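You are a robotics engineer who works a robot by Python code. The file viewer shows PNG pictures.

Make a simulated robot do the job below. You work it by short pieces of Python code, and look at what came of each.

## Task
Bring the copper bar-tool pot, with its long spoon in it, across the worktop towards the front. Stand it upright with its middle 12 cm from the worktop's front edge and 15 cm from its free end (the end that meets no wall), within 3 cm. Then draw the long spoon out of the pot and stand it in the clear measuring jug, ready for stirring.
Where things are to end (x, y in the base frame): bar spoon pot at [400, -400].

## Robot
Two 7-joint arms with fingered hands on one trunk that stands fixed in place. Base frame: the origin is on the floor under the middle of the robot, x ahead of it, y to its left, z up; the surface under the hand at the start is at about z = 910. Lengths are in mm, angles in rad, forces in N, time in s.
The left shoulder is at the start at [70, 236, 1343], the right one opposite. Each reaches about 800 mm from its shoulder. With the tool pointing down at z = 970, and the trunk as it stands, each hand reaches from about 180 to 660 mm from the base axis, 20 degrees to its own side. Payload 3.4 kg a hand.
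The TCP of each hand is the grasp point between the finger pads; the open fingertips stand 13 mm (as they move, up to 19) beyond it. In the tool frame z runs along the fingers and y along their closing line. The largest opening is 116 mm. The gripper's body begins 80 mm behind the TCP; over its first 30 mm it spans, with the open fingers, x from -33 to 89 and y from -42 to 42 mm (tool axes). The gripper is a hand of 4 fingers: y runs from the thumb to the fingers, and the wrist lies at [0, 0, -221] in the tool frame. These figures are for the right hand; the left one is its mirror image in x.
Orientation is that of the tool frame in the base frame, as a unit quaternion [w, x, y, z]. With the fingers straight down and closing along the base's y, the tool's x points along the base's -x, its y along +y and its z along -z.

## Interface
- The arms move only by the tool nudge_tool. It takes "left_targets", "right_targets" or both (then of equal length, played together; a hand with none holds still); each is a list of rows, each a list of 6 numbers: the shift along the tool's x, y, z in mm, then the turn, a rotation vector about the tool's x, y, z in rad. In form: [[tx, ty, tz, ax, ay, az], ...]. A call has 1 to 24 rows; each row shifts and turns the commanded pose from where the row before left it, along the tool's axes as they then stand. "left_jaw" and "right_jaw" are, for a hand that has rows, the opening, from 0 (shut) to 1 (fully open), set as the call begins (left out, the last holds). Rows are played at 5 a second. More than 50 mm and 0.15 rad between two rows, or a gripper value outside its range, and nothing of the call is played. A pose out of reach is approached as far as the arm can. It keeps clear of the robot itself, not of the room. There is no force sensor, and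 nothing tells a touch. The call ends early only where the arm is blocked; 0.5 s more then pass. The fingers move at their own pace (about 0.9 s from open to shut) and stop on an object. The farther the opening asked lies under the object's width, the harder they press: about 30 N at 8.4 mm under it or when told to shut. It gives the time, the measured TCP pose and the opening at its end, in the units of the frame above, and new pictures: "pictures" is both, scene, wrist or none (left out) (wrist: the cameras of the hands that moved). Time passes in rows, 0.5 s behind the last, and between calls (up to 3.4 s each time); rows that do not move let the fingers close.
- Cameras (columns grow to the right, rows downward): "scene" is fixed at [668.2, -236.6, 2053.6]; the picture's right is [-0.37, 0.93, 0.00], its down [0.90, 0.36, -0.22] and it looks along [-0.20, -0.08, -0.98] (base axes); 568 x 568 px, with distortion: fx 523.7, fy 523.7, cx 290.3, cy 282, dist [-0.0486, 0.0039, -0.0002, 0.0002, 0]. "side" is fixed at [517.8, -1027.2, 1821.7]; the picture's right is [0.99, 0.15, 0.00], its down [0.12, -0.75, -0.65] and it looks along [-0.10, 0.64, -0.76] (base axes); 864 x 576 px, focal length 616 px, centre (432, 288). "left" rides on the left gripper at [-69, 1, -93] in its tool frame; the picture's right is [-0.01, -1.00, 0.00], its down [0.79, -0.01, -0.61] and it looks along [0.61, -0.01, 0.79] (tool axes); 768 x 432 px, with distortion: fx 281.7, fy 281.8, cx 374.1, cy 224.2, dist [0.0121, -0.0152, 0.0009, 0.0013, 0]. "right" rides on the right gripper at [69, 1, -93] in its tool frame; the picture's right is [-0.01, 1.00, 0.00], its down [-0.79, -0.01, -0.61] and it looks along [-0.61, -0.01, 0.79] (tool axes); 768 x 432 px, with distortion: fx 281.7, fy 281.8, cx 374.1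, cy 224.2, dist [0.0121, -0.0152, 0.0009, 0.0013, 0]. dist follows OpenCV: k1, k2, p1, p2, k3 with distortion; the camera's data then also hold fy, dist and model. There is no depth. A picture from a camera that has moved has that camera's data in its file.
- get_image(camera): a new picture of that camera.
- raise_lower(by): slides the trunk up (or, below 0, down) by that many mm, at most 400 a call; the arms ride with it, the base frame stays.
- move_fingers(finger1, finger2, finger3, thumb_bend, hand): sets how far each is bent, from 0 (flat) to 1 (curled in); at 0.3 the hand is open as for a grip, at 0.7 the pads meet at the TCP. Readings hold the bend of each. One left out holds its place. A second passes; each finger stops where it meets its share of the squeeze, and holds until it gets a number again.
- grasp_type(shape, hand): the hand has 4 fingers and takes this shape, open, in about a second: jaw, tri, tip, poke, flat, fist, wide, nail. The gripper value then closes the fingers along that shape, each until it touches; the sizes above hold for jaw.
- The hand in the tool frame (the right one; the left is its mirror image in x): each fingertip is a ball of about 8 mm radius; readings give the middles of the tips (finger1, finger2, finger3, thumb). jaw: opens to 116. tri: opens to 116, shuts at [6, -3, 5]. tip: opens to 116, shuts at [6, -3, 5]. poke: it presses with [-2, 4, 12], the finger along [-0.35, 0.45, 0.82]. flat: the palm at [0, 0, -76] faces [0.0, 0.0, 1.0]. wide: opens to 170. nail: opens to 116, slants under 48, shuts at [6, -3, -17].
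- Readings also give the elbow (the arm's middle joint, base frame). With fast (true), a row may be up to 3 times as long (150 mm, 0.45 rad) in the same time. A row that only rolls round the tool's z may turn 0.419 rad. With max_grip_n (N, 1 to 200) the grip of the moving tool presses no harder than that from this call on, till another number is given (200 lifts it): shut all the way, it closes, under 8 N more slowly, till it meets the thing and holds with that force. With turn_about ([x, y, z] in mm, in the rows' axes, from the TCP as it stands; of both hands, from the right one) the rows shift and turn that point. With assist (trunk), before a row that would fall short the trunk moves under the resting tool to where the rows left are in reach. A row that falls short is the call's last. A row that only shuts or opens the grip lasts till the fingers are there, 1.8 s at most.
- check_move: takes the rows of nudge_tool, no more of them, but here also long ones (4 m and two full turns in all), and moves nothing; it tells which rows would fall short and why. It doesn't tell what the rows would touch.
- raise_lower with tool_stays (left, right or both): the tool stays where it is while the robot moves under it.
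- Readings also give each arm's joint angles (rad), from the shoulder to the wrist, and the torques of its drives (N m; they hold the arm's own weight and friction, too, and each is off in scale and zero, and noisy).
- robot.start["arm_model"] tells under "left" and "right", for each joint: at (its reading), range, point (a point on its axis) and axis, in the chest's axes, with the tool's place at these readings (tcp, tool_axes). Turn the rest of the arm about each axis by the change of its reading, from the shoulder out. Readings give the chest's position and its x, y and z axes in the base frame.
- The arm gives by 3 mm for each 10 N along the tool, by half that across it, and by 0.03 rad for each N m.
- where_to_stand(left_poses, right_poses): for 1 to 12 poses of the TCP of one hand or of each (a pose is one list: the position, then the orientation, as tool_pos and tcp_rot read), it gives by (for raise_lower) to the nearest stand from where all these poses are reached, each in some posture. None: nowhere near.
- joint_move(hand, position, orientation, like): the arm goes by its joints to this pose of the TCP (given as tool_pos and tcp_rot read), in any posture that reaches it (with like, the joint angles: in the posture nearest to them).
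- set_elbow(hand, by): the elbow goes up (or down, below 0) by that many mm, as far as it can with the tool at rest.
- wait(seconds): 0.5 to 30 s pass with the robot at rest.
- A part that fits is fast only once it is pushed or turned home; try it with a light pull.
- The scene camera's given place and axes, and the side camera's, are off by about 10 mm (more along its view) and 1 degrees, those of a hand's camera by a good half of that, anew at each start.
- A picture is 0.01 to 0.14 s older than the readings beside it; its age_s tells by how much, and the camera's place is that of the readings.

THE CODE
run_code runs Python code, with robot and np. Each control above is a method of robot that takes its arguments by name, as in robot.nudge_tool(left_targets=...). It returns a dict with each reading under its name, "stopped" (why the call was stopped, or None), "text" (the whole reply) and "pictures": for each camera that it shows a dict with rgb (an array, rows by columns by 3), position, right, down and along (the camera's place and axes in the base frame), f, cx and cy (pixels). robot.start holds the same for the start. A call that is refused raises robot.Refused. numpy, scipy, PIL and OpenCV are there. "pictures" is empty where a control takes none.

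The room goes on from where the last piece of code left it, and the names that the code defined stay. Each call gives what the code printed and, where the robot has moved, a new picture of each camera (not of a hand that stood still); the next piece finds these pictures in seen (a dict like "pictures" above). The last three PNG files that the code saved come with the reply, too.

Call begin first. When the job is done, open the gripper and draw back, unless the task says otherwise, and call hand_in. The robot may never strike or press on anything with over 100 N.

Request:
begin()

```text
The code runs in /workdir/runs/start0.
clock: 0.0
left_tool_pos: [409.1, -51.4, 1269.6]
left_tcp_rot: [0.0, 0.0, 1.0, 0.0]
left_grip_width: 116.0
left_shape: jaw
left_bend: [0.3, 0.3, 0.3, 0.3]
left_fingertips: [[-19.3, 66.4, 5.0], [18.8, 65.7, 6.0], [18.9, -65.8, 5.3], [-19.2, -66.4, 5.4]]
left_joint angles: [2.096, 0.119, -1.693, 1.482, -1.049, 1.567, -0.237]
left_joint torques: [14.17, 3.22, 5.49, -1.4, -0.06, 0.04, 0.01]
left_elbow: [310.1, 238.3, 1481.2]
right_tool_pos: [370.2, -430.5, 1276.7]
right_tcp_rot: [-0.001, 0.0, 1.0, 0.001]
right_grip_width: 116.0
right_shape: jaw
right_bend: [0.3, 0.3, 0.3, 0.3]
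right_fingertips: [[19.1, 66.6, 4.9], [-19.0, 65.5, 4.7], [-18.7, -65.7, 5.1], [18.7, -65.7, 4.4]]
right_joint angles: [0.251, 1.911, 0.028, 1.881, -1.162, 1.733, 1.876]
right_joint torques: [5.72, 9.14, 5.31, -1.81, -0.02, 0.06, 0.02]
right_elbow: [71.9, -495.6, 1440.7]
trunk travel left (down, up): [-850.0, 90.0]
chest position: [2.7, -3.3, 1343.2]
chest axes: [[1.0, 0.0, -0.0022], [0.0, 1.0, 0.0017], [0.0022, -0.0017, 1.0]]
at 0 s; pictures: scene, right, left, side
```

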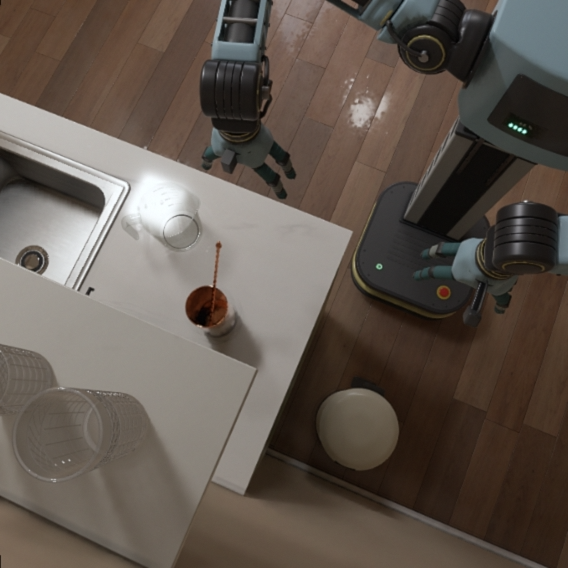

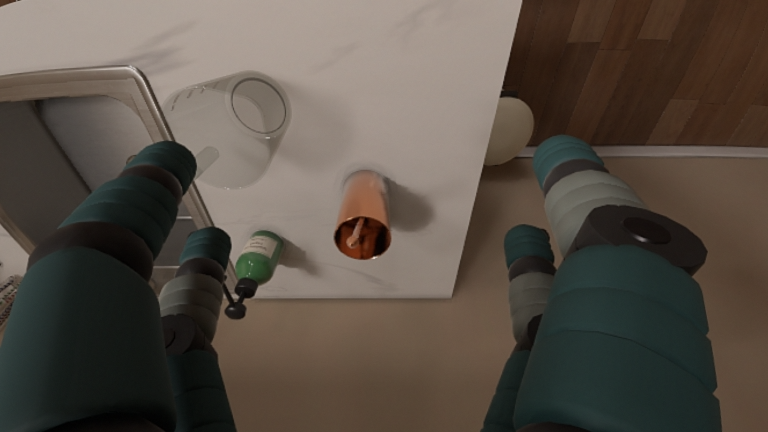

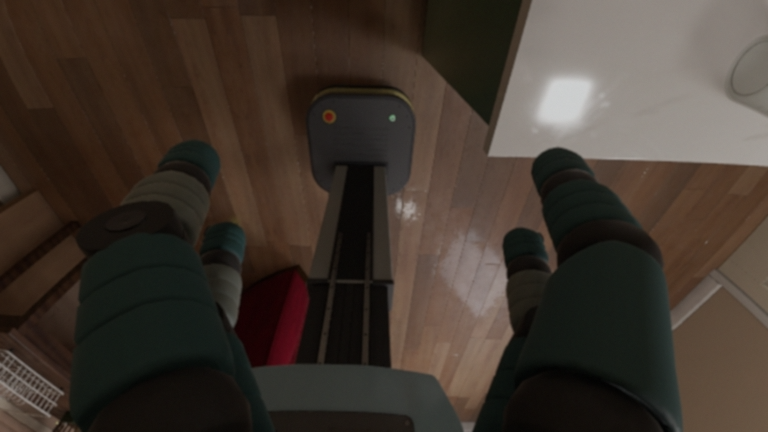

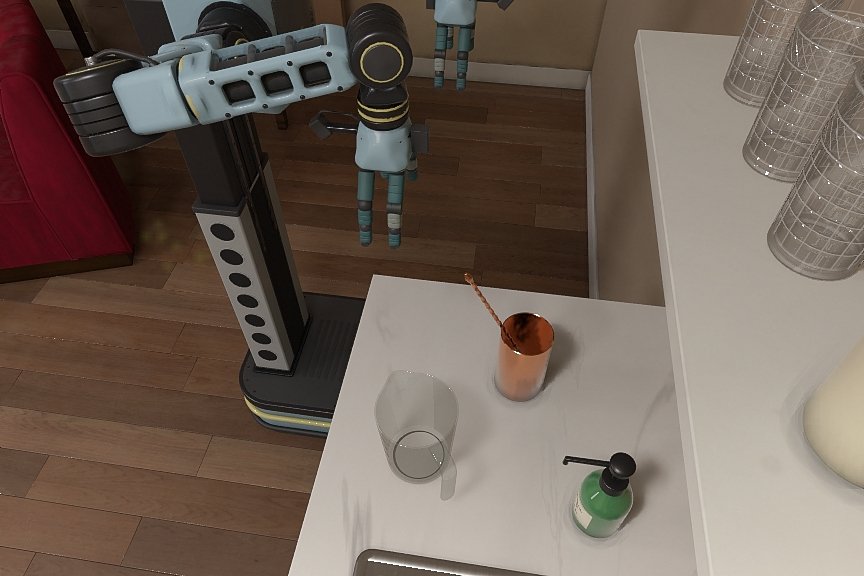

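```python
import numpy as np, cv2
from PIL import Image
S=robot.start
print(S.keys())
for k,v in S['pictures'].items():
    print(k,{a:(b if a!='rgb' else b.shape) for a,b in v.items()})
print(S['arm_model'])
def crop(p,box,sc,name):
    im=Image.fromarray(p['rgb']).crop(box); im=im.resize((int(im.width*sc),int(im.height*sc)),Image.BICUBIC); im.save(name)
crop(S['pictures']['scene'],(100,150,380,400),4,'a.png')
crop(S['pictures']['side'],(340,240,700,560),3,'b.png')
crop(S['pictures']['right'],(140,40,540,340),3,'c.png')
```

```text
dict_keys(['stopped', 'text', 'clock', 'left_tool_pos', 'left_tcp_rot', 'left_grip_width', 'left_shape', 'left_bend', 'left_fingertips', 'left_joint angles', 'left_joint torques', 'left_elbow', 'right_tool_pos', 'right_tcp_rot', 'right_grip_width', 'right_shape', 'right_bend', 'right_fingertips', 'right_joint angles', 'right_joint torques', 'right_elbow', 'trunk travel left (down, up)', 'chest position', 'chest axes', 'pictures', 'arm_model'])
scene {'position': array([ 668.2, -236.6, 2053.6]), 'right': array([-0.3741,  0.9274,  0.    ]), 'down': array([ 0.9048,  0.365 , -0.2195]), 'along': array([-0.2035, -0.0821, -0.9756]), 'f': 523.7, 'cx': 290.3, 'cy': 282.0, 'fy': 523.7, 'dist': array([-0.0486,  0.0039, -0.0002,  0.0002,  0.    ]), 'model': 'radial', 'age_s': 0.112, 'rgb': (568, 568, 3)}
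right {'position': array([ 301.1, -431.2, 1371. ]), 'right': array([0.0102, 1.    , 0.0022]), 'down': array([ 0.7956, -0.0094,  0.6057]), 'along': array([ 0.6057, -0.0044, -0.7957]), 'f': 281.7, 'cx': 374.1, 'cy': 224.2, 'fy': 281.8, 'dist': array([ 0.0121, -0.0152,  0.0009,  0.0013,  0.    ]), 'model': 'radial', 'age_s': 0.023, 'rgb': (432, 768, 3)}
left {'position': array([ 476.7,  -50.5, 1363.2]), 'right': array([ 9.400e-03, -9.999e-01, -8.000e-04]), 'down': array([-0.7946, -0.008 ,  0.607 ]), 'along': array([-0.6069, -0.0051, -0.7947]), 'f': 281.7, 'cx': 374.1, 'cy': 224.2, 'fy': 281.8, 'dist': array([ 0.0121, -0.0152,  0.0009,  0.0013,  0.    ]), 'model': 'radial', 'age_s': 0.041, 'rgb': (432, 768, 3)}
side {'position': array([  517.8, -1027.2,  1821.7]), 'right': array([0.9881, 0.1539, 0.    ]), 'down': array([ 0.1174, -0.7535, -0.6469]), 'along': array([-0.0996,  0.6392, -0.7626]), 'f': 615.7, 'cx': 432.0, 'cy': 288.0, 'age_s': 0.1, 'rgb': (576, 864, 3)}
{'left': {'at': [2.09631, 0.11781, -1.69245, 1.48213, -1.04807, 1.56678, -0.23806], 'range': [[-1.15192, 2.96706], [-0.40143, 2.56563], [-2.56563, 2.56563], [0.03491, 2.51327], [-2.86234, 2.86234], [-2.00713, 2.00713], [-3.00197, 3.00197]], 'point': [[67.0, 171.5, -0.1], [67.0, 238.4, -0.2], [137.4, 248.1, 40.8], [306.4, 242.5, 135.3], [353.5, 154.1, 149.6], [402.4, -46.4, 149.7], [402.7, -46.6, 94.7]], 'axis': [[0.0, -1.0, 0.0017], [-0.5035, 0.0015, 0.864], [-0.858, -0.1184, -0.4998], [0.4875, 0.119, -0.865], [-0.2373, 0.9714, 0.0], [0.9714, 0.2373, 0.003], [-0.0039, 0.0033, 1.0]], 'slides': [False, False, False, False, False, False, False], 'tcp': [403.3, -47.1, -71.8], 'tool_axes': [[-1.0, -0.0015, -0.0039], [-0.0015, 1.0, -0.0033], [0.0039, -0.0033, -1.0]]}, 'right': {'at': [0.25063, 1.91183, 0.0288, 1.88112,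 -1.16291, 1.73259, 1.87588], 'range': [[-1.15192, 2.96706], [-0.40143, 2.56563], [-2.56563, 2.56563], [0.03491, 2.51327], [-2.86234, 2.86234], [-2.00713, 2.00713], [-3.00197, 3.00197]], 'point': [[67.0, -166.9, 0.5], [67.0, -233.8, 0.6], [60.2, -311.1, 27.3], [71.7, -491.1, 97.6], [169.2, -487.8, 124.8], [363.3, -426.5, 158.6], [363.5, -426.6, 103.6]], 'axis': [[0.0, -1.0, 0.0017], [-0.9682, -0.0004, -0.2501], [-0.0837, -0.9418, 0.3255], [-0.2635, 0.3359, 0.9043], [0.9407, 0.2972, 0.1637], [-0.3007, 0.9537, -0.0032], [0.0035, -0.0023, -1.0]], 'slides': [False, False, False, False, False, False, False], 'tcp': [364.1, -427.0, -62.9], 'tool_axes': [[-1.0, -0.0004, -0.0035], [-0.0004, 1.0, -0.0023], [0.0035, -0.0023, -1.0]]}}
at 0 s; pictures: a.png, b.png, c.png
```

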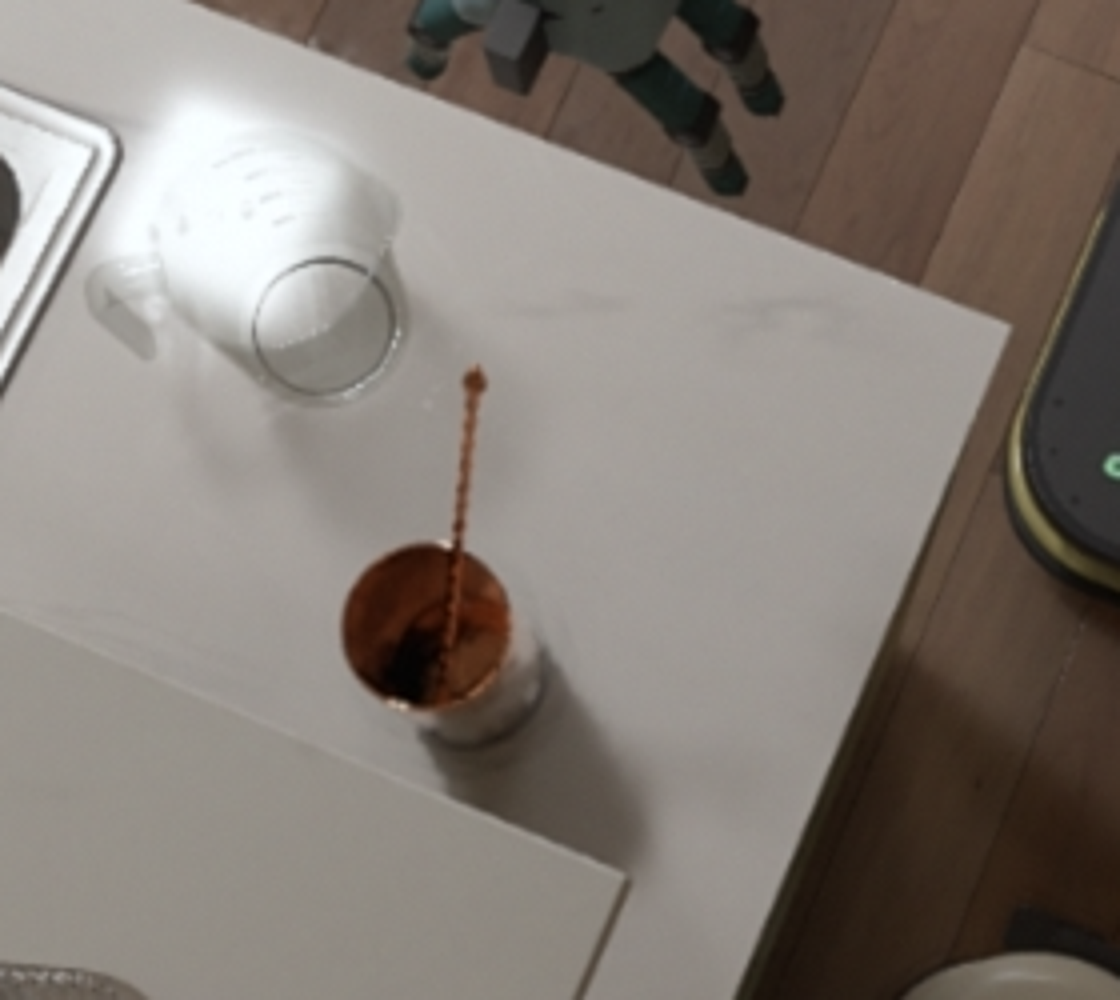

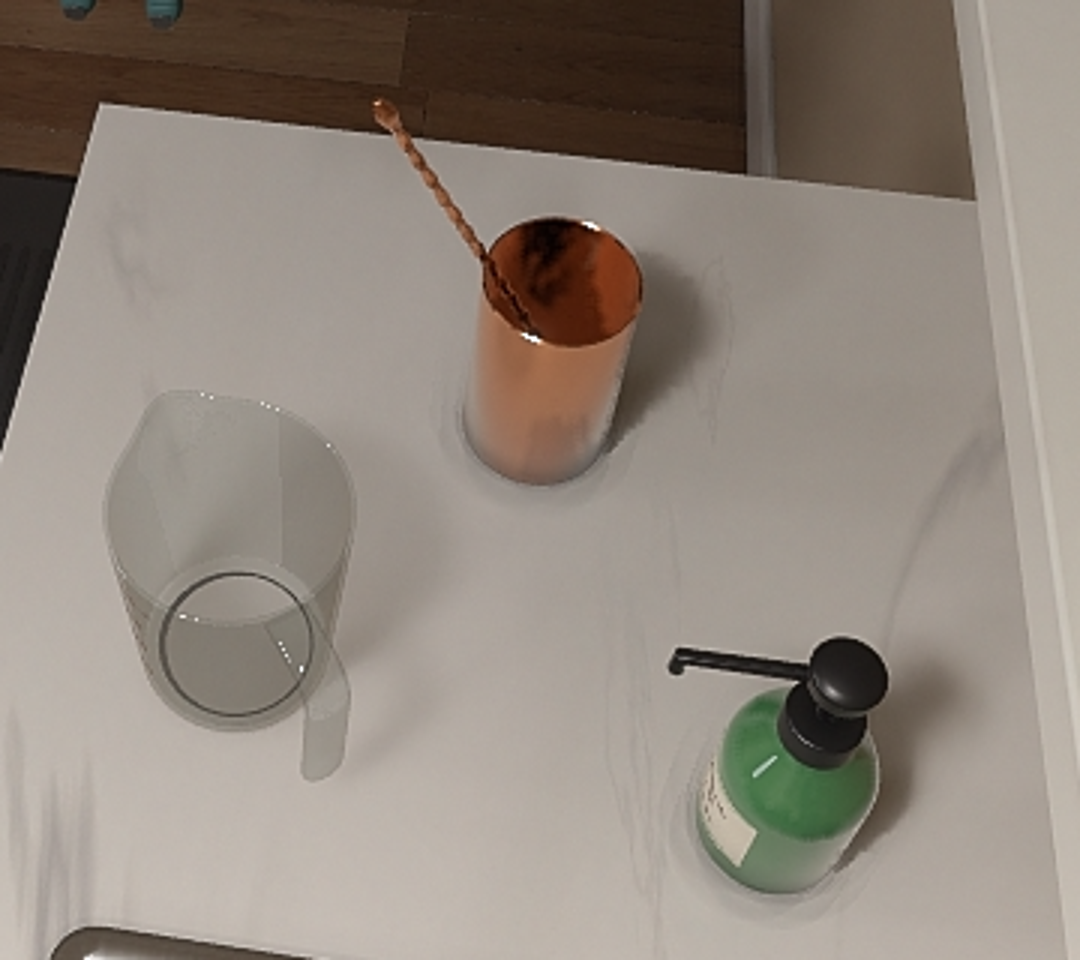

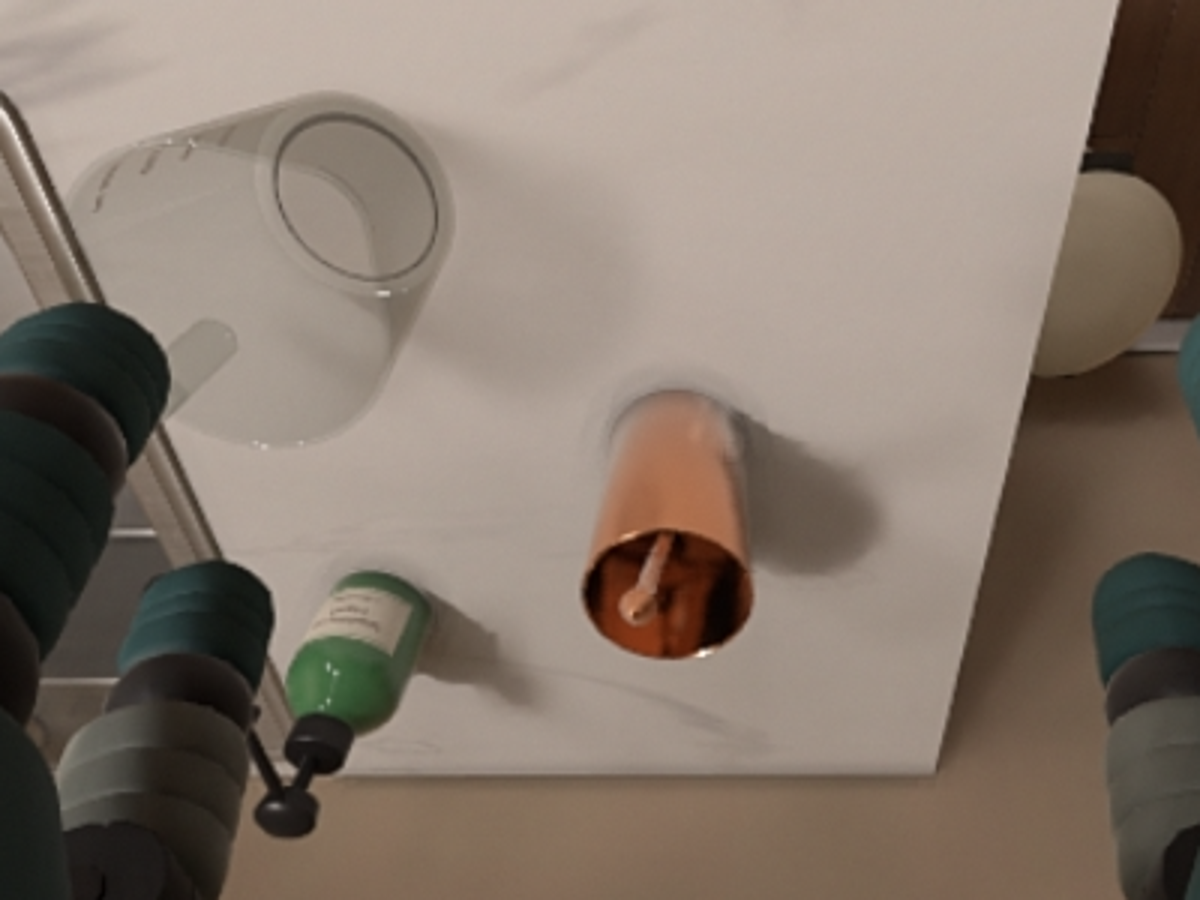

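```python
from scipy.spatial.transform import Rotation as Rot
def ray(p,u,v):
    K=np.array([[p['f'],0,p['cx']],[0,p.get('fy',p['f']),p['cy']],[0,0,1.]])
    d=np.array(p.get('dist',np.zeros(5)),float)
    x,y=cv2.undistortPoints(np.array([[[u,v]]],float),K,d)[0,0]
    r=x*p['right']+y*p['down']+p['along']; return p['position'],r/np.linalg.norm(r)
def onz(p,u,v,z):
    o,r=ray(p,u,v); return o+r*(z-o[2])/r[2]
def proj(p,X):
    X=np.atleast_2d(X)-p['position']
    c=np.c_[X@p['right'],X@p['down'],X@p['along']]
    K=np.array([[p['f'],0,p['cx']],[0,p.get('fy',p['f']),p['cy']],[0,0,1.]])
    d=np.array(p.get('dist',np.zeros(5)),float)
    return cv2.projectPoints(c,np.zeros(3),np.zeros(3),K,d)[0][:,0]
def tri(obs):
    A=np.zeros((3,3));b=np.zeros(3);rs=[]
    for p,u,v in obs:
        o,r=ray(p,u,v);M=np.eye(3)-np.outer(r,r);A+=M;b+=M@o;rs.append((o,M))
    X=np.linalg.solve(A,b)
    return X.round(1),[round(float(np.linalg.norm(M@(X-o))),1) for o,M in rs]
P=S['pictures'];sc,sd,rt,lf=P['scene'],P['side'],P['right'],P['left']
A=lambda u,v:(sc,100+u/4,150+v/4)
B=lambda u,v:(sd,340+u/3,240+v/3)
C=lambda u,v:(rt,140+u/3,40+v/3)
print('corner',tri([A(1012,326),B(100,103),(lf,488,155)]))
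for o in [A(1012,326),B(100,103),(lf,488,155)]: print(onz(*o,910))
print('pot rim',tri([A(427,626),B(563,282),C(668,594)]))
print('spoon top',tri([A(475,380),B(386,113),C(638,604)]))
print('jug bottom',tri([A(325,327),B(237,644),C(357,196)]))
print('back corner',onz(*C(937,773),910),onz(sc,245,494,910))
print('free end',onz(rt,522,0,910),onz(sd,660,305,910))
print('front',onz(sc,0,94,910),onz(sd,290,575,910),onz(lf,767,165,910))
print('shelf corner',tri([(sc,257,369),(sd,638,31)]))
print('soap top',tri([B(848,675),C(287,812)]))
print('jug rim far',tri([B(170,393),A(398,208)]))
```

```text
corner (array([ 275.2, -245.1,  910.6]), [8.6, 3.4, 5.3])
[ 265.98887817 -244.01187067  910.        ]
[ 278.54779958 -245.85023283  910.        ]
[ 280.63340326 -245.50574828  910.        ]
pot rim (array([ 570.7, -451.7, 1052.8]), [5.5, 6.5, 2.2])
spoon top (array([ 474.8, -452.8, 1169.9]), [5.6, 5.9, 0.5])
jug bottom (array([ 421.1, -608.5,  912.4]), [6.8, 10.7, 4.2])
back corner [ 890.51163047 -236.03172339  910.        ] [ 881.42994217 -251.63082868  910.        ]
free end [ 292.56981805 -240.76739245  910.        ] [ 832.67039958 -238.2444666   910.        ]
front [  255.03491911 -1183.79703095   910.        ] [ 284.11163739 -810.89559568  910.        ] [ 273.24462031 -759.44347597  910.        ]
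shelf corner (array([ 651.7, -284.1, 1457.6]), [0.6, 0.6])
soap top (array([ 701.8, -664.3, 1084.1]), [3.5, 3.5])
jug rim far (array([ 384.4, -552.1, 1061.7]), [7.7, 7.7])
at 0 s; pictures: none, as the robot has not moved
```

```python
print('shelf edge',onz(sc,0,262,1457),onz(sd,707,575,1457))
last=S
def q2R(q): return Rot.from_quat([q[1],q[2],q[3],q[0]]).as_matrix()
def R2q(R):
    q=Rot.from_matrix(R).as_quat(); return [float(q[3]),float(q[0]),float(q[1]),float(q[2])]
def pose(r=None):
    r=r or last; return np.array(r['right_tool_pos'],float),q2R(r['right_tcp_rot'])
def rows_to(p0,R0,p1,R1,step=25,astep=0.1,n=None,ease=True):
    p1=np.array(p1,float); rv=Rot.from_matrix(R0.T@R1).as_rotvec()
    k=1.5 if ease else 1
    n=n or max(1,int(np.ceil(k*max(np.linalg.norm(p1-p0)/step,np.linalg.norm(rv)/astep))))
    rows=[];p,R=p0,R0
    for i in range(1,n+1):
        s=i/n
        if ease: s=3*s*s-2*s**3
        pn=p0+(p1-p0)*s;Rn=R0@Rot.from_rotvec(rv*s).as_matrix()
        rows.append([float(x) for x in np.r_[R.T@(pn-p),Rot.from_matrix(R.T@Rn).as_rotvec()]]);p,R=pn,Rn
    return rows
def show(r):
    p,R=pose(r)
    print('t',r['clock'],'stopped',r['stopped'],'pos',p,'x',R[:,0].round(3),'z',R[:,2].round(3),'w',r['right_grip_width'],'\n  q',r['right_joint angles'],'elbow',r['right_elbow'],'chest',r['chest position'],'\n  tq',r['right_joint torques'])
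def play(rows,**kw):
    global last
    for i in range(0,len(rows),24):
        r=robot.nudge_tool(right_targets=rows[i:i+24],**kw); last=r
        if r['stopped']: print(r['text']); break
    show(last); return last
def goto(p1,R1=None,step=25,astep=0.1,n=None,ease=True,**kw):
    p0,R0=pose(); return play(rows_to(p0,R0,p1,R0 if R1 is None else R1,step,astep,n,ease),**kw)
views=[rt]
Rd=np.array([[-1,0,0],[0,1,0],[0,0,-1.]])
Rb=np.array([[1,0,0],[0,-1,0],[0,0,-1.]])
r=play([[0,0,0,0,0,-np.pi/12]]*12)
print(r['text'])
```

```text
shelf edge [ 650.97955123 -618.06092478 1457.        ] [ 653.67198142 -904.95105366 1457.        ]
t 3.9 stopped None pos [ 367.3 -430.2 1276.7] x [ 1.    -0.002 -0.   ] z [ 0.     0.002 -1.   ] w 116.0 
  q [0.269, 1.88, 0.035, 1.894, -1.183, 1.758, -1.246] elbow [77.4, -494.4, 1433.1] chest [2.6, -3.3, 1343.6] 
  tq [6.04, 8.59, 5.04, -1.68, 0.04, 0.03, 0.09]
clock: 3.9
left_tool_pos: [408.8, -51.3, 1270.1]
left_tcp_rot: [0.0, 0.0, 1.0, 0.0]
left_grip_width: 116.0
left_shape: jaw
left_bend: [0.3, 0.3, 0.3, 0.3]
left_fingertips: [[-19.3, 66.4, 5.0], [18.8, 65.7, 6.0], [18.9, -65.8, 5.3], [-19.2, -66.4, 5.4]]
left_joint angles: [2.096, 0.117, -1.693, 1.482, -1.047, 1.567, -0.237]
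left_joint torques: [14.14, 3.26, 5.39, -1.4, -0.08, 0.02, 0.03]
left_elbow: [306.9, 239.4, 1480.5]
right_tool_pos: [367.3, -430.2, 1276.7]
right_tcp_rot: [-0.001, 1.0, -0.001, 0.0]
right_grip_width: 116.0
right_shape: jaw
right_bend: [0.3, 0.3, 0.3, 0.3]
right_fingertips: [[19.1, 66.6, 4.9], [-19.0, 65.5, 4.7], [-18.7, -65.7, 5.1], [18.7, -65.7, 4.4]]
right_joint angles: [0.269, 1.88, 0.035, 1.894, -1.183, 1.758, -1.246]
right_joint torques: [6.04, 8.59, 5.04, -1.68, 0.04, 0.03, 0.09]
right_elbow: [77.4, -494.4, 1433.1]
right joints allow a turn about the tool's z of: [4.538, -1.745]
trunk travel left (down, up): [-850.0, 90.0]
chest position: [2.6, -3.3, 1343.6]
chest axes: [[1.0, 0.0, -0.0022], [0.0, 1.0, 0.0017], [0.0022, -0.0017, 1.0]]
at 4 s; pictures: scene, right, side
```

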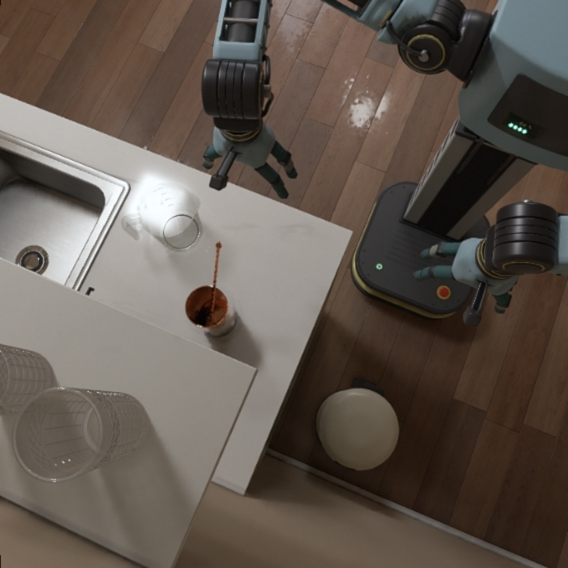

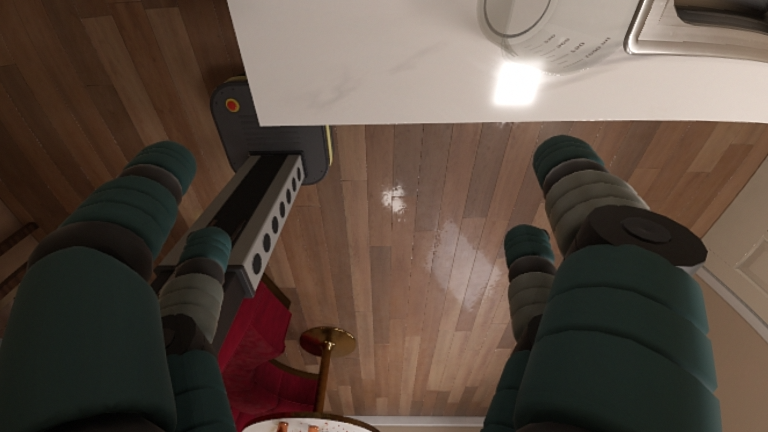

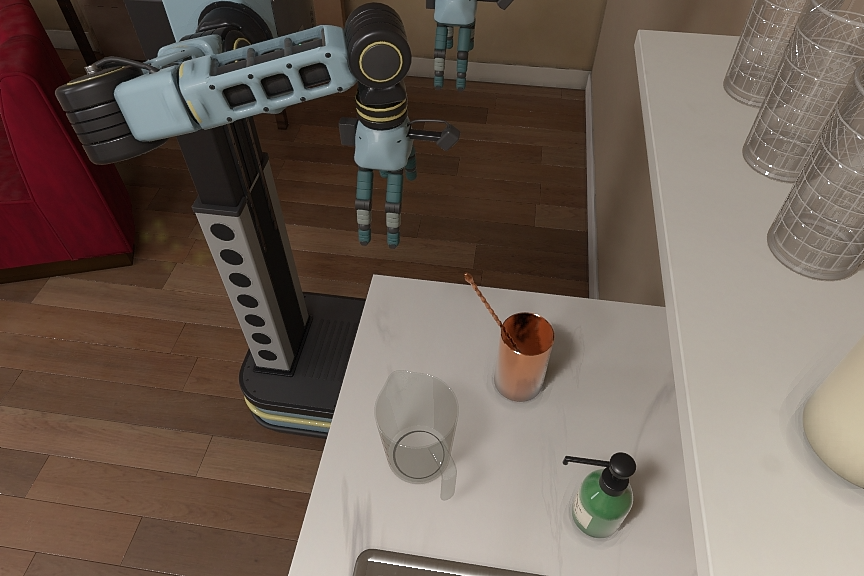

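```python
views.append(seen['right'])
v=seen['right']
print('corner',onz(v,259,126,910),'edge',onz(v,600,121,910), onz(v,227,0,910))
p0,R0=pose()
rows=rows_to(p0,R0,[535,-450,1230],Rb,n=1)+rows_to(np.array([535,-450,1230.]),Rb,[571,-452,1130],Rb,n=1)+rows_to(np.array([571,-452,1130.]),Rb,[571,-452,1025],Rb,n=1)
print(robot.check_move(right_targets=rows)['text'])
r=goto([535,-450,1235],Rb)
```

```text
corner [ 288.26981316 -239.96799763  910.        ] edge [ 289.82841872 -789.06323015  910.        ] [ 449.76182311 -239.92613324  910.        ]
right hand would fall short: row 3 (row 3: joint 1, 2 at its end (1 is at the shoulder); short by 48.0 mm and 0.0 rad; another posture of the arm reaches the last pose; with assist the robot looks for a place from which the rows are in reach)
right fingertips at the last pose, as now bent (base frame): [[591.0, -518.0, 1021.0], [553.0, -518.0, 1021.0], [553.0, -386.0, 1021.0], [591.0, -386.0, 1021.0]]
t 6.7 stopped None pos [ 536.2 -451.1 1236.4] x [ 1.     0.004 -0.002] z [-0.002 -0.    -1.   ] w 116.0 
  q [-0.766, 2.358, 0.49, 1.101, -0.894, 1.468, -1.597] elbow [227.3, -420.7, 1471.6] chest [4.6, -2.3, 1345.0] 
  tq [11.58, 6.15, 4.12, -3.33, 0.04, -0.06, -0.02]
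at 7 s; pictures: scene, right, side
```

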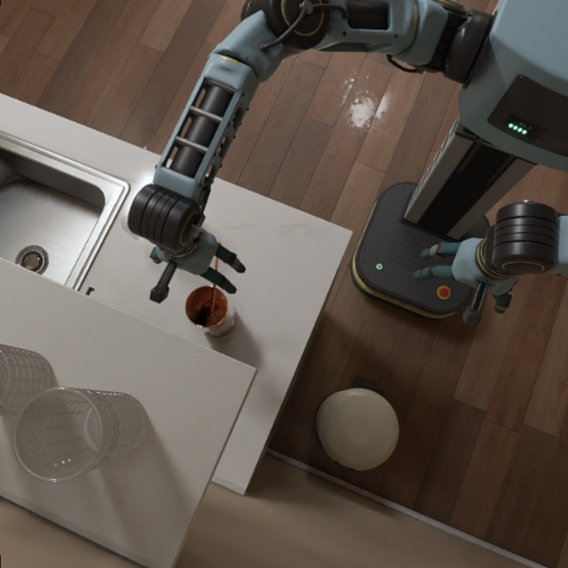

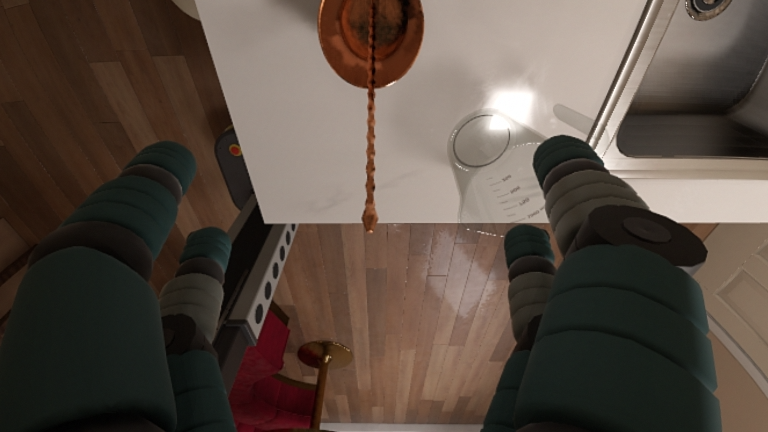

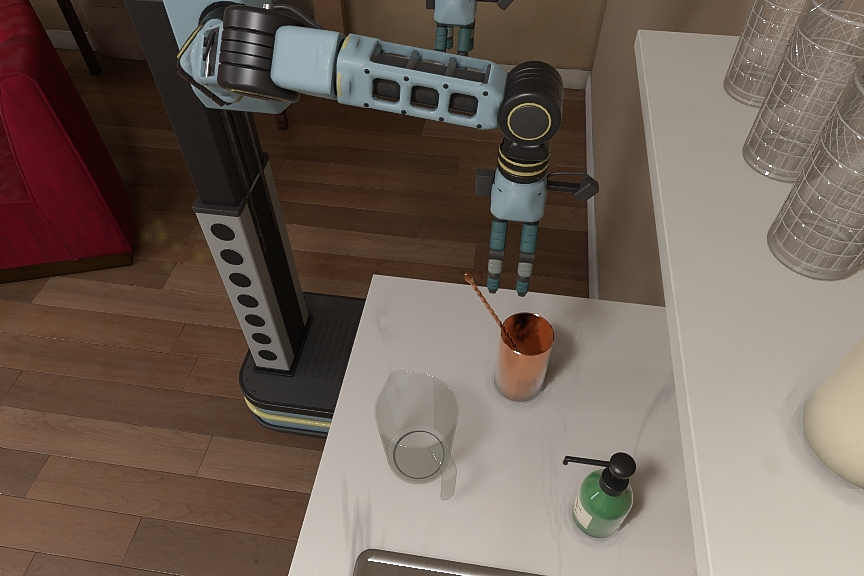

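```python
views.append(seen['right']); v2=views[2]; v1=views[1]
crop(v2,(240,0,600,260),3.5,'a.png')
crop(seen['side'],(440,40,640,420),3,'b.png')
print('corner',onz(v2,264,223,910),tri([(v1,259,126),(v2,264,223)]))
print('knob',tri([(v2,369.5,217),C(638,604)]),tri([(v2,369.5,217),B(386,113)]))
print('jug',tri([(v2,481,140),C(357,196)]))
print('rim near',onz(v2,371,88,1053),onz(v2,318,25,1053),onz(v2,424,25,1053))
print('rim rt',onz(*C(668,529),1053),onz(*C(668,659),1053),onz(*C(584,594),1053),onz(*C(753,594),1053))
```

```text
corner [ 285.57181067 -242.53019341  910.        ] (array([ 290.1, -244. ,  916.1]), [1.4, 1.4])
knob (array([ 481.6, -450.5, 1161.4]), [3.1, 3.1]) (array([ 480.8, -447. , 1161. ]), [0.8, 0.8])
jug (array([ 428.4, -628. ,  867.7]), [0.9, 0.9])
rim near [ 547.50525909 -447.80306876 1053.        ] [ 594.38264887 -405.495838   1053.        ] [ 593.99518546 -490.79659135 1053.        ]
rim rt [ 529.24870676 -448.7033695  1053.        ] [ 612.81639418 -451.60722747 1053.        ] [ 568.0031578  -491.31566893 1053.        ] [ 569.00234557 -408.32066496 1053.        ]
at 7 s; pictures: a.png, b.png
```

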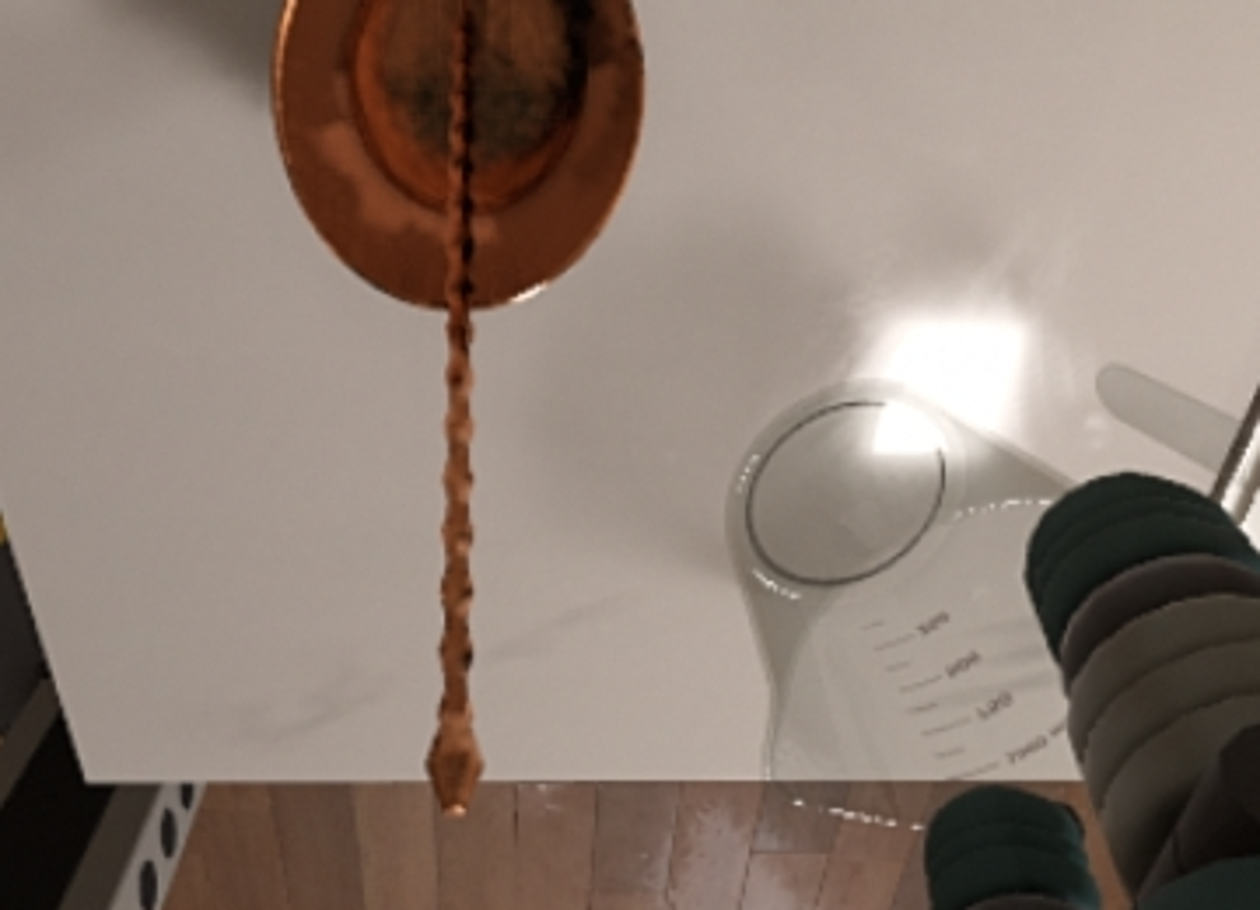

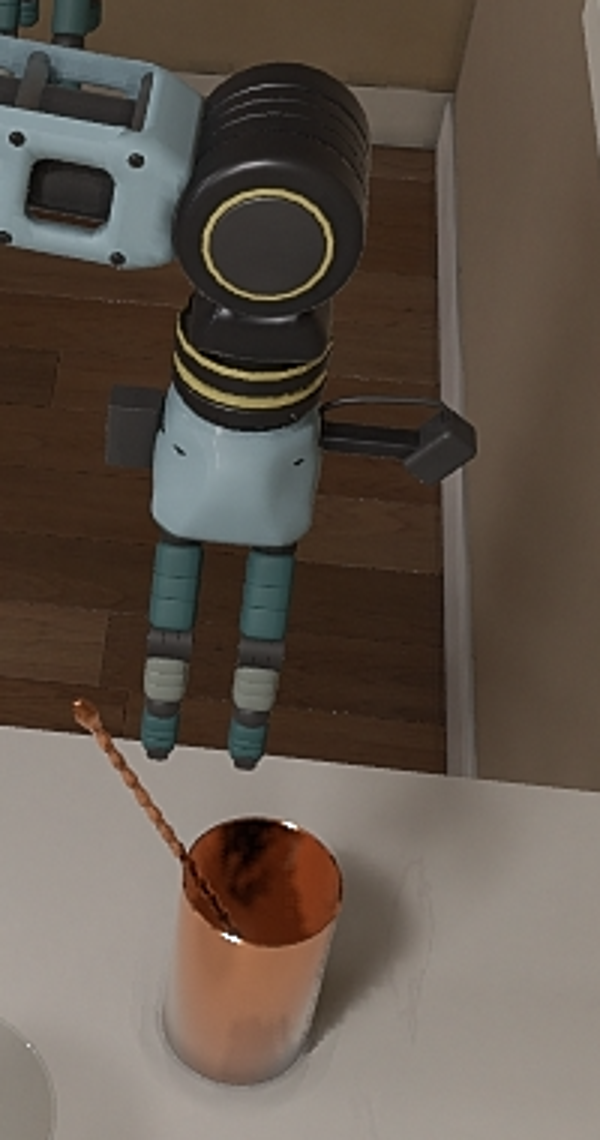

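```python
from scipy.optimize import least_squares
def adj(p,d):
    M=np.c_[p['right'],p['down'],p['along']]
    M2=M@Rot.from_rotvec(np.array(d[3:6])).as_matrix()
    q=dict(p);q['position']=p['position']+M@np.array(d[:3]);q['right'],q['down'],q['along']=M2.T;return q
a_=lambda u,v:('scene',sc,100+u/4-.5,150+v/4-.5)
b_=lambda u,v:('side',sd,340+u/3-.5,240+v/3-.5)
c_=lambda u,v:('right',rt,140+u/3-.5,40+v/3-.5)
d_=lambda u,v:('right',v2,240+u/3.5-.5,v/3.5-.5)
e_=lambda u,v:('side',sd,440+u/3-.5,40+v/3-.5)
pts={'corner':[a_(1012,326),b_(100,103),('right',v1,259,126),d_(86,781)],
     'knob':[a_(475,380),b_(386,113),c_(638,604),d_(455,767)],
     'back':[c_(937,773)]}
known=[(e_(158,742),np.array([517.5,-516.7,1231.5])),(e_(247,751),np.array([555.5,-517.6,1231.5]))]
circ={'pot':[a_(343,628),a_(511,622),a_(428,543),a_(425,709),a_(367,568),a_(487,685),b_(484,280),b_(642,287),b_(558,217),b_(568,347),c_(668,529),c_(668,659),c_(584,594),c_(753,594),d_(271,70),d_(645,80),d_(460,310),d_(330,242),d_(590,235)],
      'ring':[a_(253,330),a_(397,325),a_(326,258),a_(325,396),b_(161,645),b_(313,640),b_(240,573),b_(236,716),c_(276,175),c_(438,215),c_(340,115),c_(375,279),d_(747,512),d_(945,472),d_(828,583),d_(865,402)]}
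front=[('right',v1,600,121),d_(700,780),('scene',sc,0,94),b_(0,455)]
free=[c_(1118,0),('right',v1,227,0),d_(0,515),b_(975,201),('scene',sc,245,494)]
def unpack(x):
    return {'scene':x[0:6],'side':x[6:12],'right':x[12:18]},{'corner':x[18:21],'knob':x[21:24],'back':x[24:27]},{'pot':x[27:31],'ring':x[31:35]}
def res(x):
    cal,X,Cc=unpack(x);r=[]
    for k,s in (('scene',1),('side',1),('right',.6)): r+=list(cal[k][:3]/(8*s))+list(cal[k][3:]/(0.014*s))
    for n,ob in pts.items():
        for c,p,u,v in ob: r+=list((proj(adj(p,cal[c]),X[n])[0]-[u,v])/0.7)
    for (c,p,u,v),Xk in known: r+=list((proj(adj(p,cal[c]),Xk)[0]-[u,v])/1.5)
    for n,ob in circ.items():
        for c,p,u,v in ob:
            Y=onz(adj(p,cal[c]),u,v,Cc[n][2]); r.append((np.linalg.norm(Y[:2]-Cc[n][:2])-Cc[n][3])/1.2)
    zt=X['corner'][2]
    for c,p,u,v in front: r.append((onz(adj(p,cal[c]),u,v,zt)[0]-X['corner'][0])/2)
    for c,p,u,v in free: r.append((onz(adj(p,cal[c]),u,v,zt)[1]-X['corner'][1])/2)
    r+=[(zt-910)/4,X['back'][2]-zt,(X['back'][1]-X['corner'][1])/2,(Cc['ring'][2]-zt-4)/3]
    return np.array(r)
x0=np.r_[np.zeros(18),280,-245,910,480,-450,1165,885,-245,910,575,-450,1053,41,421,-608,914,38]
sol=least_squares(res,x0,x_scale=np.r_[[1,1,1,.002,.002,.002]*3,np.ones(17)])
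cal,X,Cc=unpack(sol.x)
np.set_printoptions(precision=3,suppress=True,linewidth=160)
print(cal,X,Cc,sol.cost,len(sol.fun));print(sol.fun.round(1))
print(np.sqrt(np.diag(np.linalg.inv(sol.jac.T@sol.jac)))[18:])
```

```text
{'scene': array([ 5.533,  3.602, -5.695, -0.008, -0.007, -0.01 ]), 'side': array([ 0.848, -2.751, -7.894, -0.002,  0.   ,  0.005]), 'right': array([ 4.867,  2.874, 12.151, -0.01 , -0.011,  0.001])} {'corner': array([ 277.511, -243.453,  911.146]), 'knob': array([ 480.418, -450.619, 1169.6  ]), 'back': array([ 898.314, -243.3  ,  911.161])} {'pot': array([ 578.219, -450.156, 1053.518,   41.217]), 'ring': array([ 430.427, -608.196,  913.249,   40.517])} 14.621267021021575 88
[ 0.7  0.5 -0.7 -0.6 -0.5 -0.7  0.1 -0.3 -1.  -0.1  0.   0.4  1.   0.6  2.5 -1.2 -1.3  0.1  0.6 -0.3 -0.   0.   1.  -0.2 -0.4 -0.2  0.3 -0.1 -0.8 -0.4  0.1
  0.3  0.2 -0.4 -0.1 -0.   0.4 -0.1  0.5  0.5  0.  -0.3 -0.1 -0.3  0.6  0.5 -0.2 -0.6  0.3  0.2  0.2  0.  -0.4 -0.3  0.6  0.6  0.3 -0.3 -0.8  0.2  1.4  0.9
  0.6 -0.2 -0.2 -0.1 -0.2 -0.5 -0.  -0.4 -0.6 -0.6  1.  -0.9 -0.4 -0.7 -0.2  0.4  0.1 -0.8 -0.3  0.1  0.2 -0.   0.3  0.   0.1 -0.6]
[1.07  1.137 2.77  0.511 0.398 2.041 4.398 1.797 2.945 0.832 0.505 2.19  0.355 0.595 0.964 2.753 0.359]
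at 7 s; pictures: none, as the robot has not moved
```

```python
r=goto([565,-450,1225],Rb)
last=robot.raise_lower(by=-110); show(last)
p0,R0=pose()
rows=rows_to(p0,R0,[578,-450,1090],Rb,n=1)+rows_to(np.array([578,-450,1090.]),Rb,[578,-450,1022],Rb,n=1)+[[0,0,-30,0,0,0],[-180,-52,0,0,0,0],[0,0,30,0,0,0]]
print(robot.check_move(right_targets=rows)['text'])
```

```text
t 7.8 stopped None pos [ 564.5 -449.3 1224.9] x [ 1.    -0.002  0.004] z [ 0.004  0.002 -1.   ] w 116.0 
  q [-0.918, 2.449, 0.534, 0.906, -0.838, 1.471, -1.655] elbow [260.3, -400.4, 1456.8] chest [4.8, -2.2, 1345.0] 
  tq [13.69, 4.22, 2.85, -3.2, -0.08, -0.08, 0.06]
t 9.7 stopped None pos [ 564.3 -449.6 1116.4] x [ 1.    -0.004  0.006] z [ 0.006 -0.    -1.   ] w 116.0 
  q [-0.918, 2.449, 0.539, 0.906, -0.841, 1.473, -1.653] elbow [259.7, -399.8, 1346.0] chest [3.3, -0.8, 1232.5] 
  tq [12.84, 4.35, 3.27, -3.78, 0.02, -0.07, 0.0]
every row is in reach
right fingertips at the last pose, as now bent (base frame): [[418.0, -464.0, 1016.0], [380.0, -464.0, 1016.0], [379.0, -332.0, 1016.0], [417.0, -332.0, 1016.0]]
at 10 s; pictures: scene, right, left, side
```

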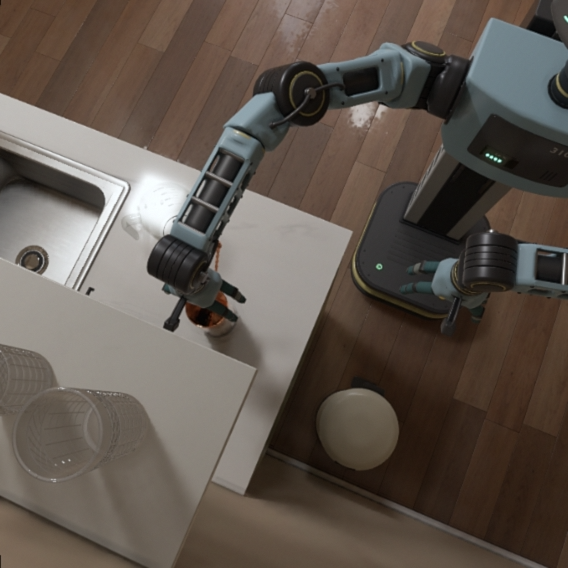

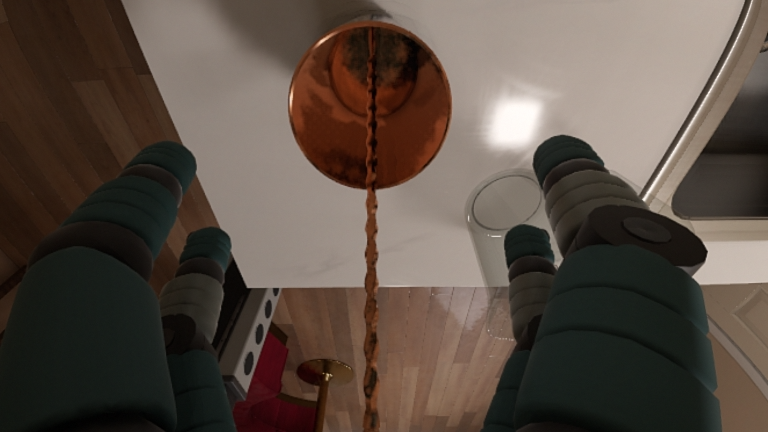

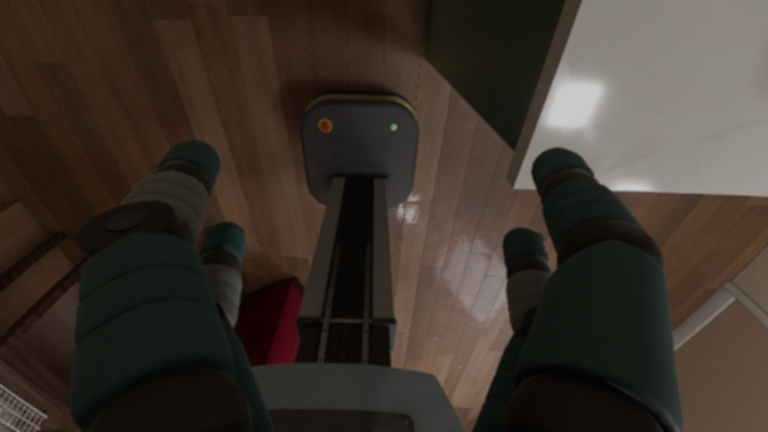

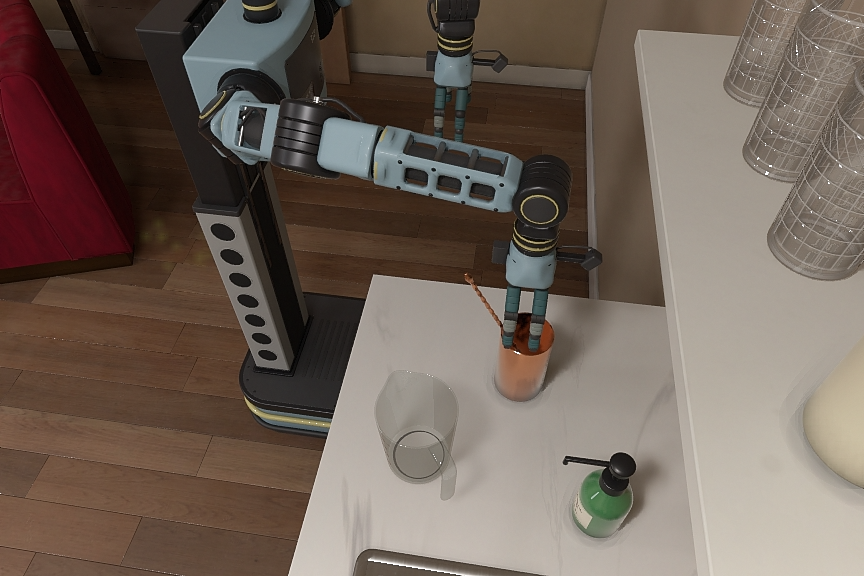

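```python
v3=seen['right'];views.append(v3)
circ['pot']+=[('right',v3,288.5,104),('right',v3,452,104),('right',v3,370,20.5),('right',v3,370,189)]
pts['corner'].append(('right',v3,247,287))
sol=least_squares(res,sol.x,x_scale=np.r_[[1,1,1,.002,.002,.002]*3,np.ones(17)])
cal,X,Cc=unpack(sol.x);print(cal,X,Cc,sol.cost)
pc=Cc['pot']
r=goto([pc[0],pc[1],1080],Rb,step=15)
def overlay(p,c,P3,box,scl,name):
    q=adj(p,cal[c]);im=np.array(Image.fromarray(p['rgb']).crop(box).resize((int((box[2]-box[0])*scl),int((box[3]-box[1])*scl)),Image.BICUBIC))
    for u,v in proj(q,np.array(P3,float)):
        if abs(u)<5000 and abs(v)<5000: cv2.circle(im,(int((u+.5-box[0])*scl),int((v+.5-box[1])*scl)),2,(0,255,0),-1)
    Image.fromarray(im).save(name)
def circle(c,r,n=36): return [[c[0]+r*np.cos(t),c[1]+r*np.sin(t),c[2]] for t in np.linspace(0,2*np.pi,n,endpoint=False)]
def tips(r=None):
    r=r or last;p,R=pose(r);return [p+R@np.array(t) for t in r['right_fingertips']]
im=robot.get_image(camera='right')['pictures']['right']
overlay(im,'right',circle(pc[:3],pc[3])+tips(),(0,0,768,432),1.6,'a.png')
```

```text
{'scene': array([ 5.731,  3.588, -5.526, -0.008, -0.007, -0.01 ]), 'side': array([ 0.911, -2.846, -7.471, -0.002,  0.   ,  0.005]), 'right': array([ 4.985,  3.089, 12.79 , -0.01 , -0.011,  0.001])} {'corner': array([ 277.54 , -243.465,  911.113]), 'knob': array([ 480.37 , -450.614, 1169.62 ]), 'back': array([ 897.375, -243.466,  911.112])} {'pot': array([ 578.184, -449.931, 1053.45 ,   41.288]), 'ring': array([ 430.48 , -608.016,  913.276,   40.484])} 15.56885090188485
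t 11.0 stopped None pos [ 577.9 -449.5 1077.3] x [ 1.     0.006 -0.006] z [-0.006 -0.002 -1.   ] w 116.0 
  q [-1.045, 2.485, 0.555, 0.812, -0.813, 1.431, -1.693] elbow [279.3, -391.8, 1325.7] chest [3.7, -0.9, 1232.5] 
  tq [13.51, 4.18, 2.61, -3.73, -0.01, -0.09, 0.01]
at 11 s; pictures: scene, right, side, a.png
```

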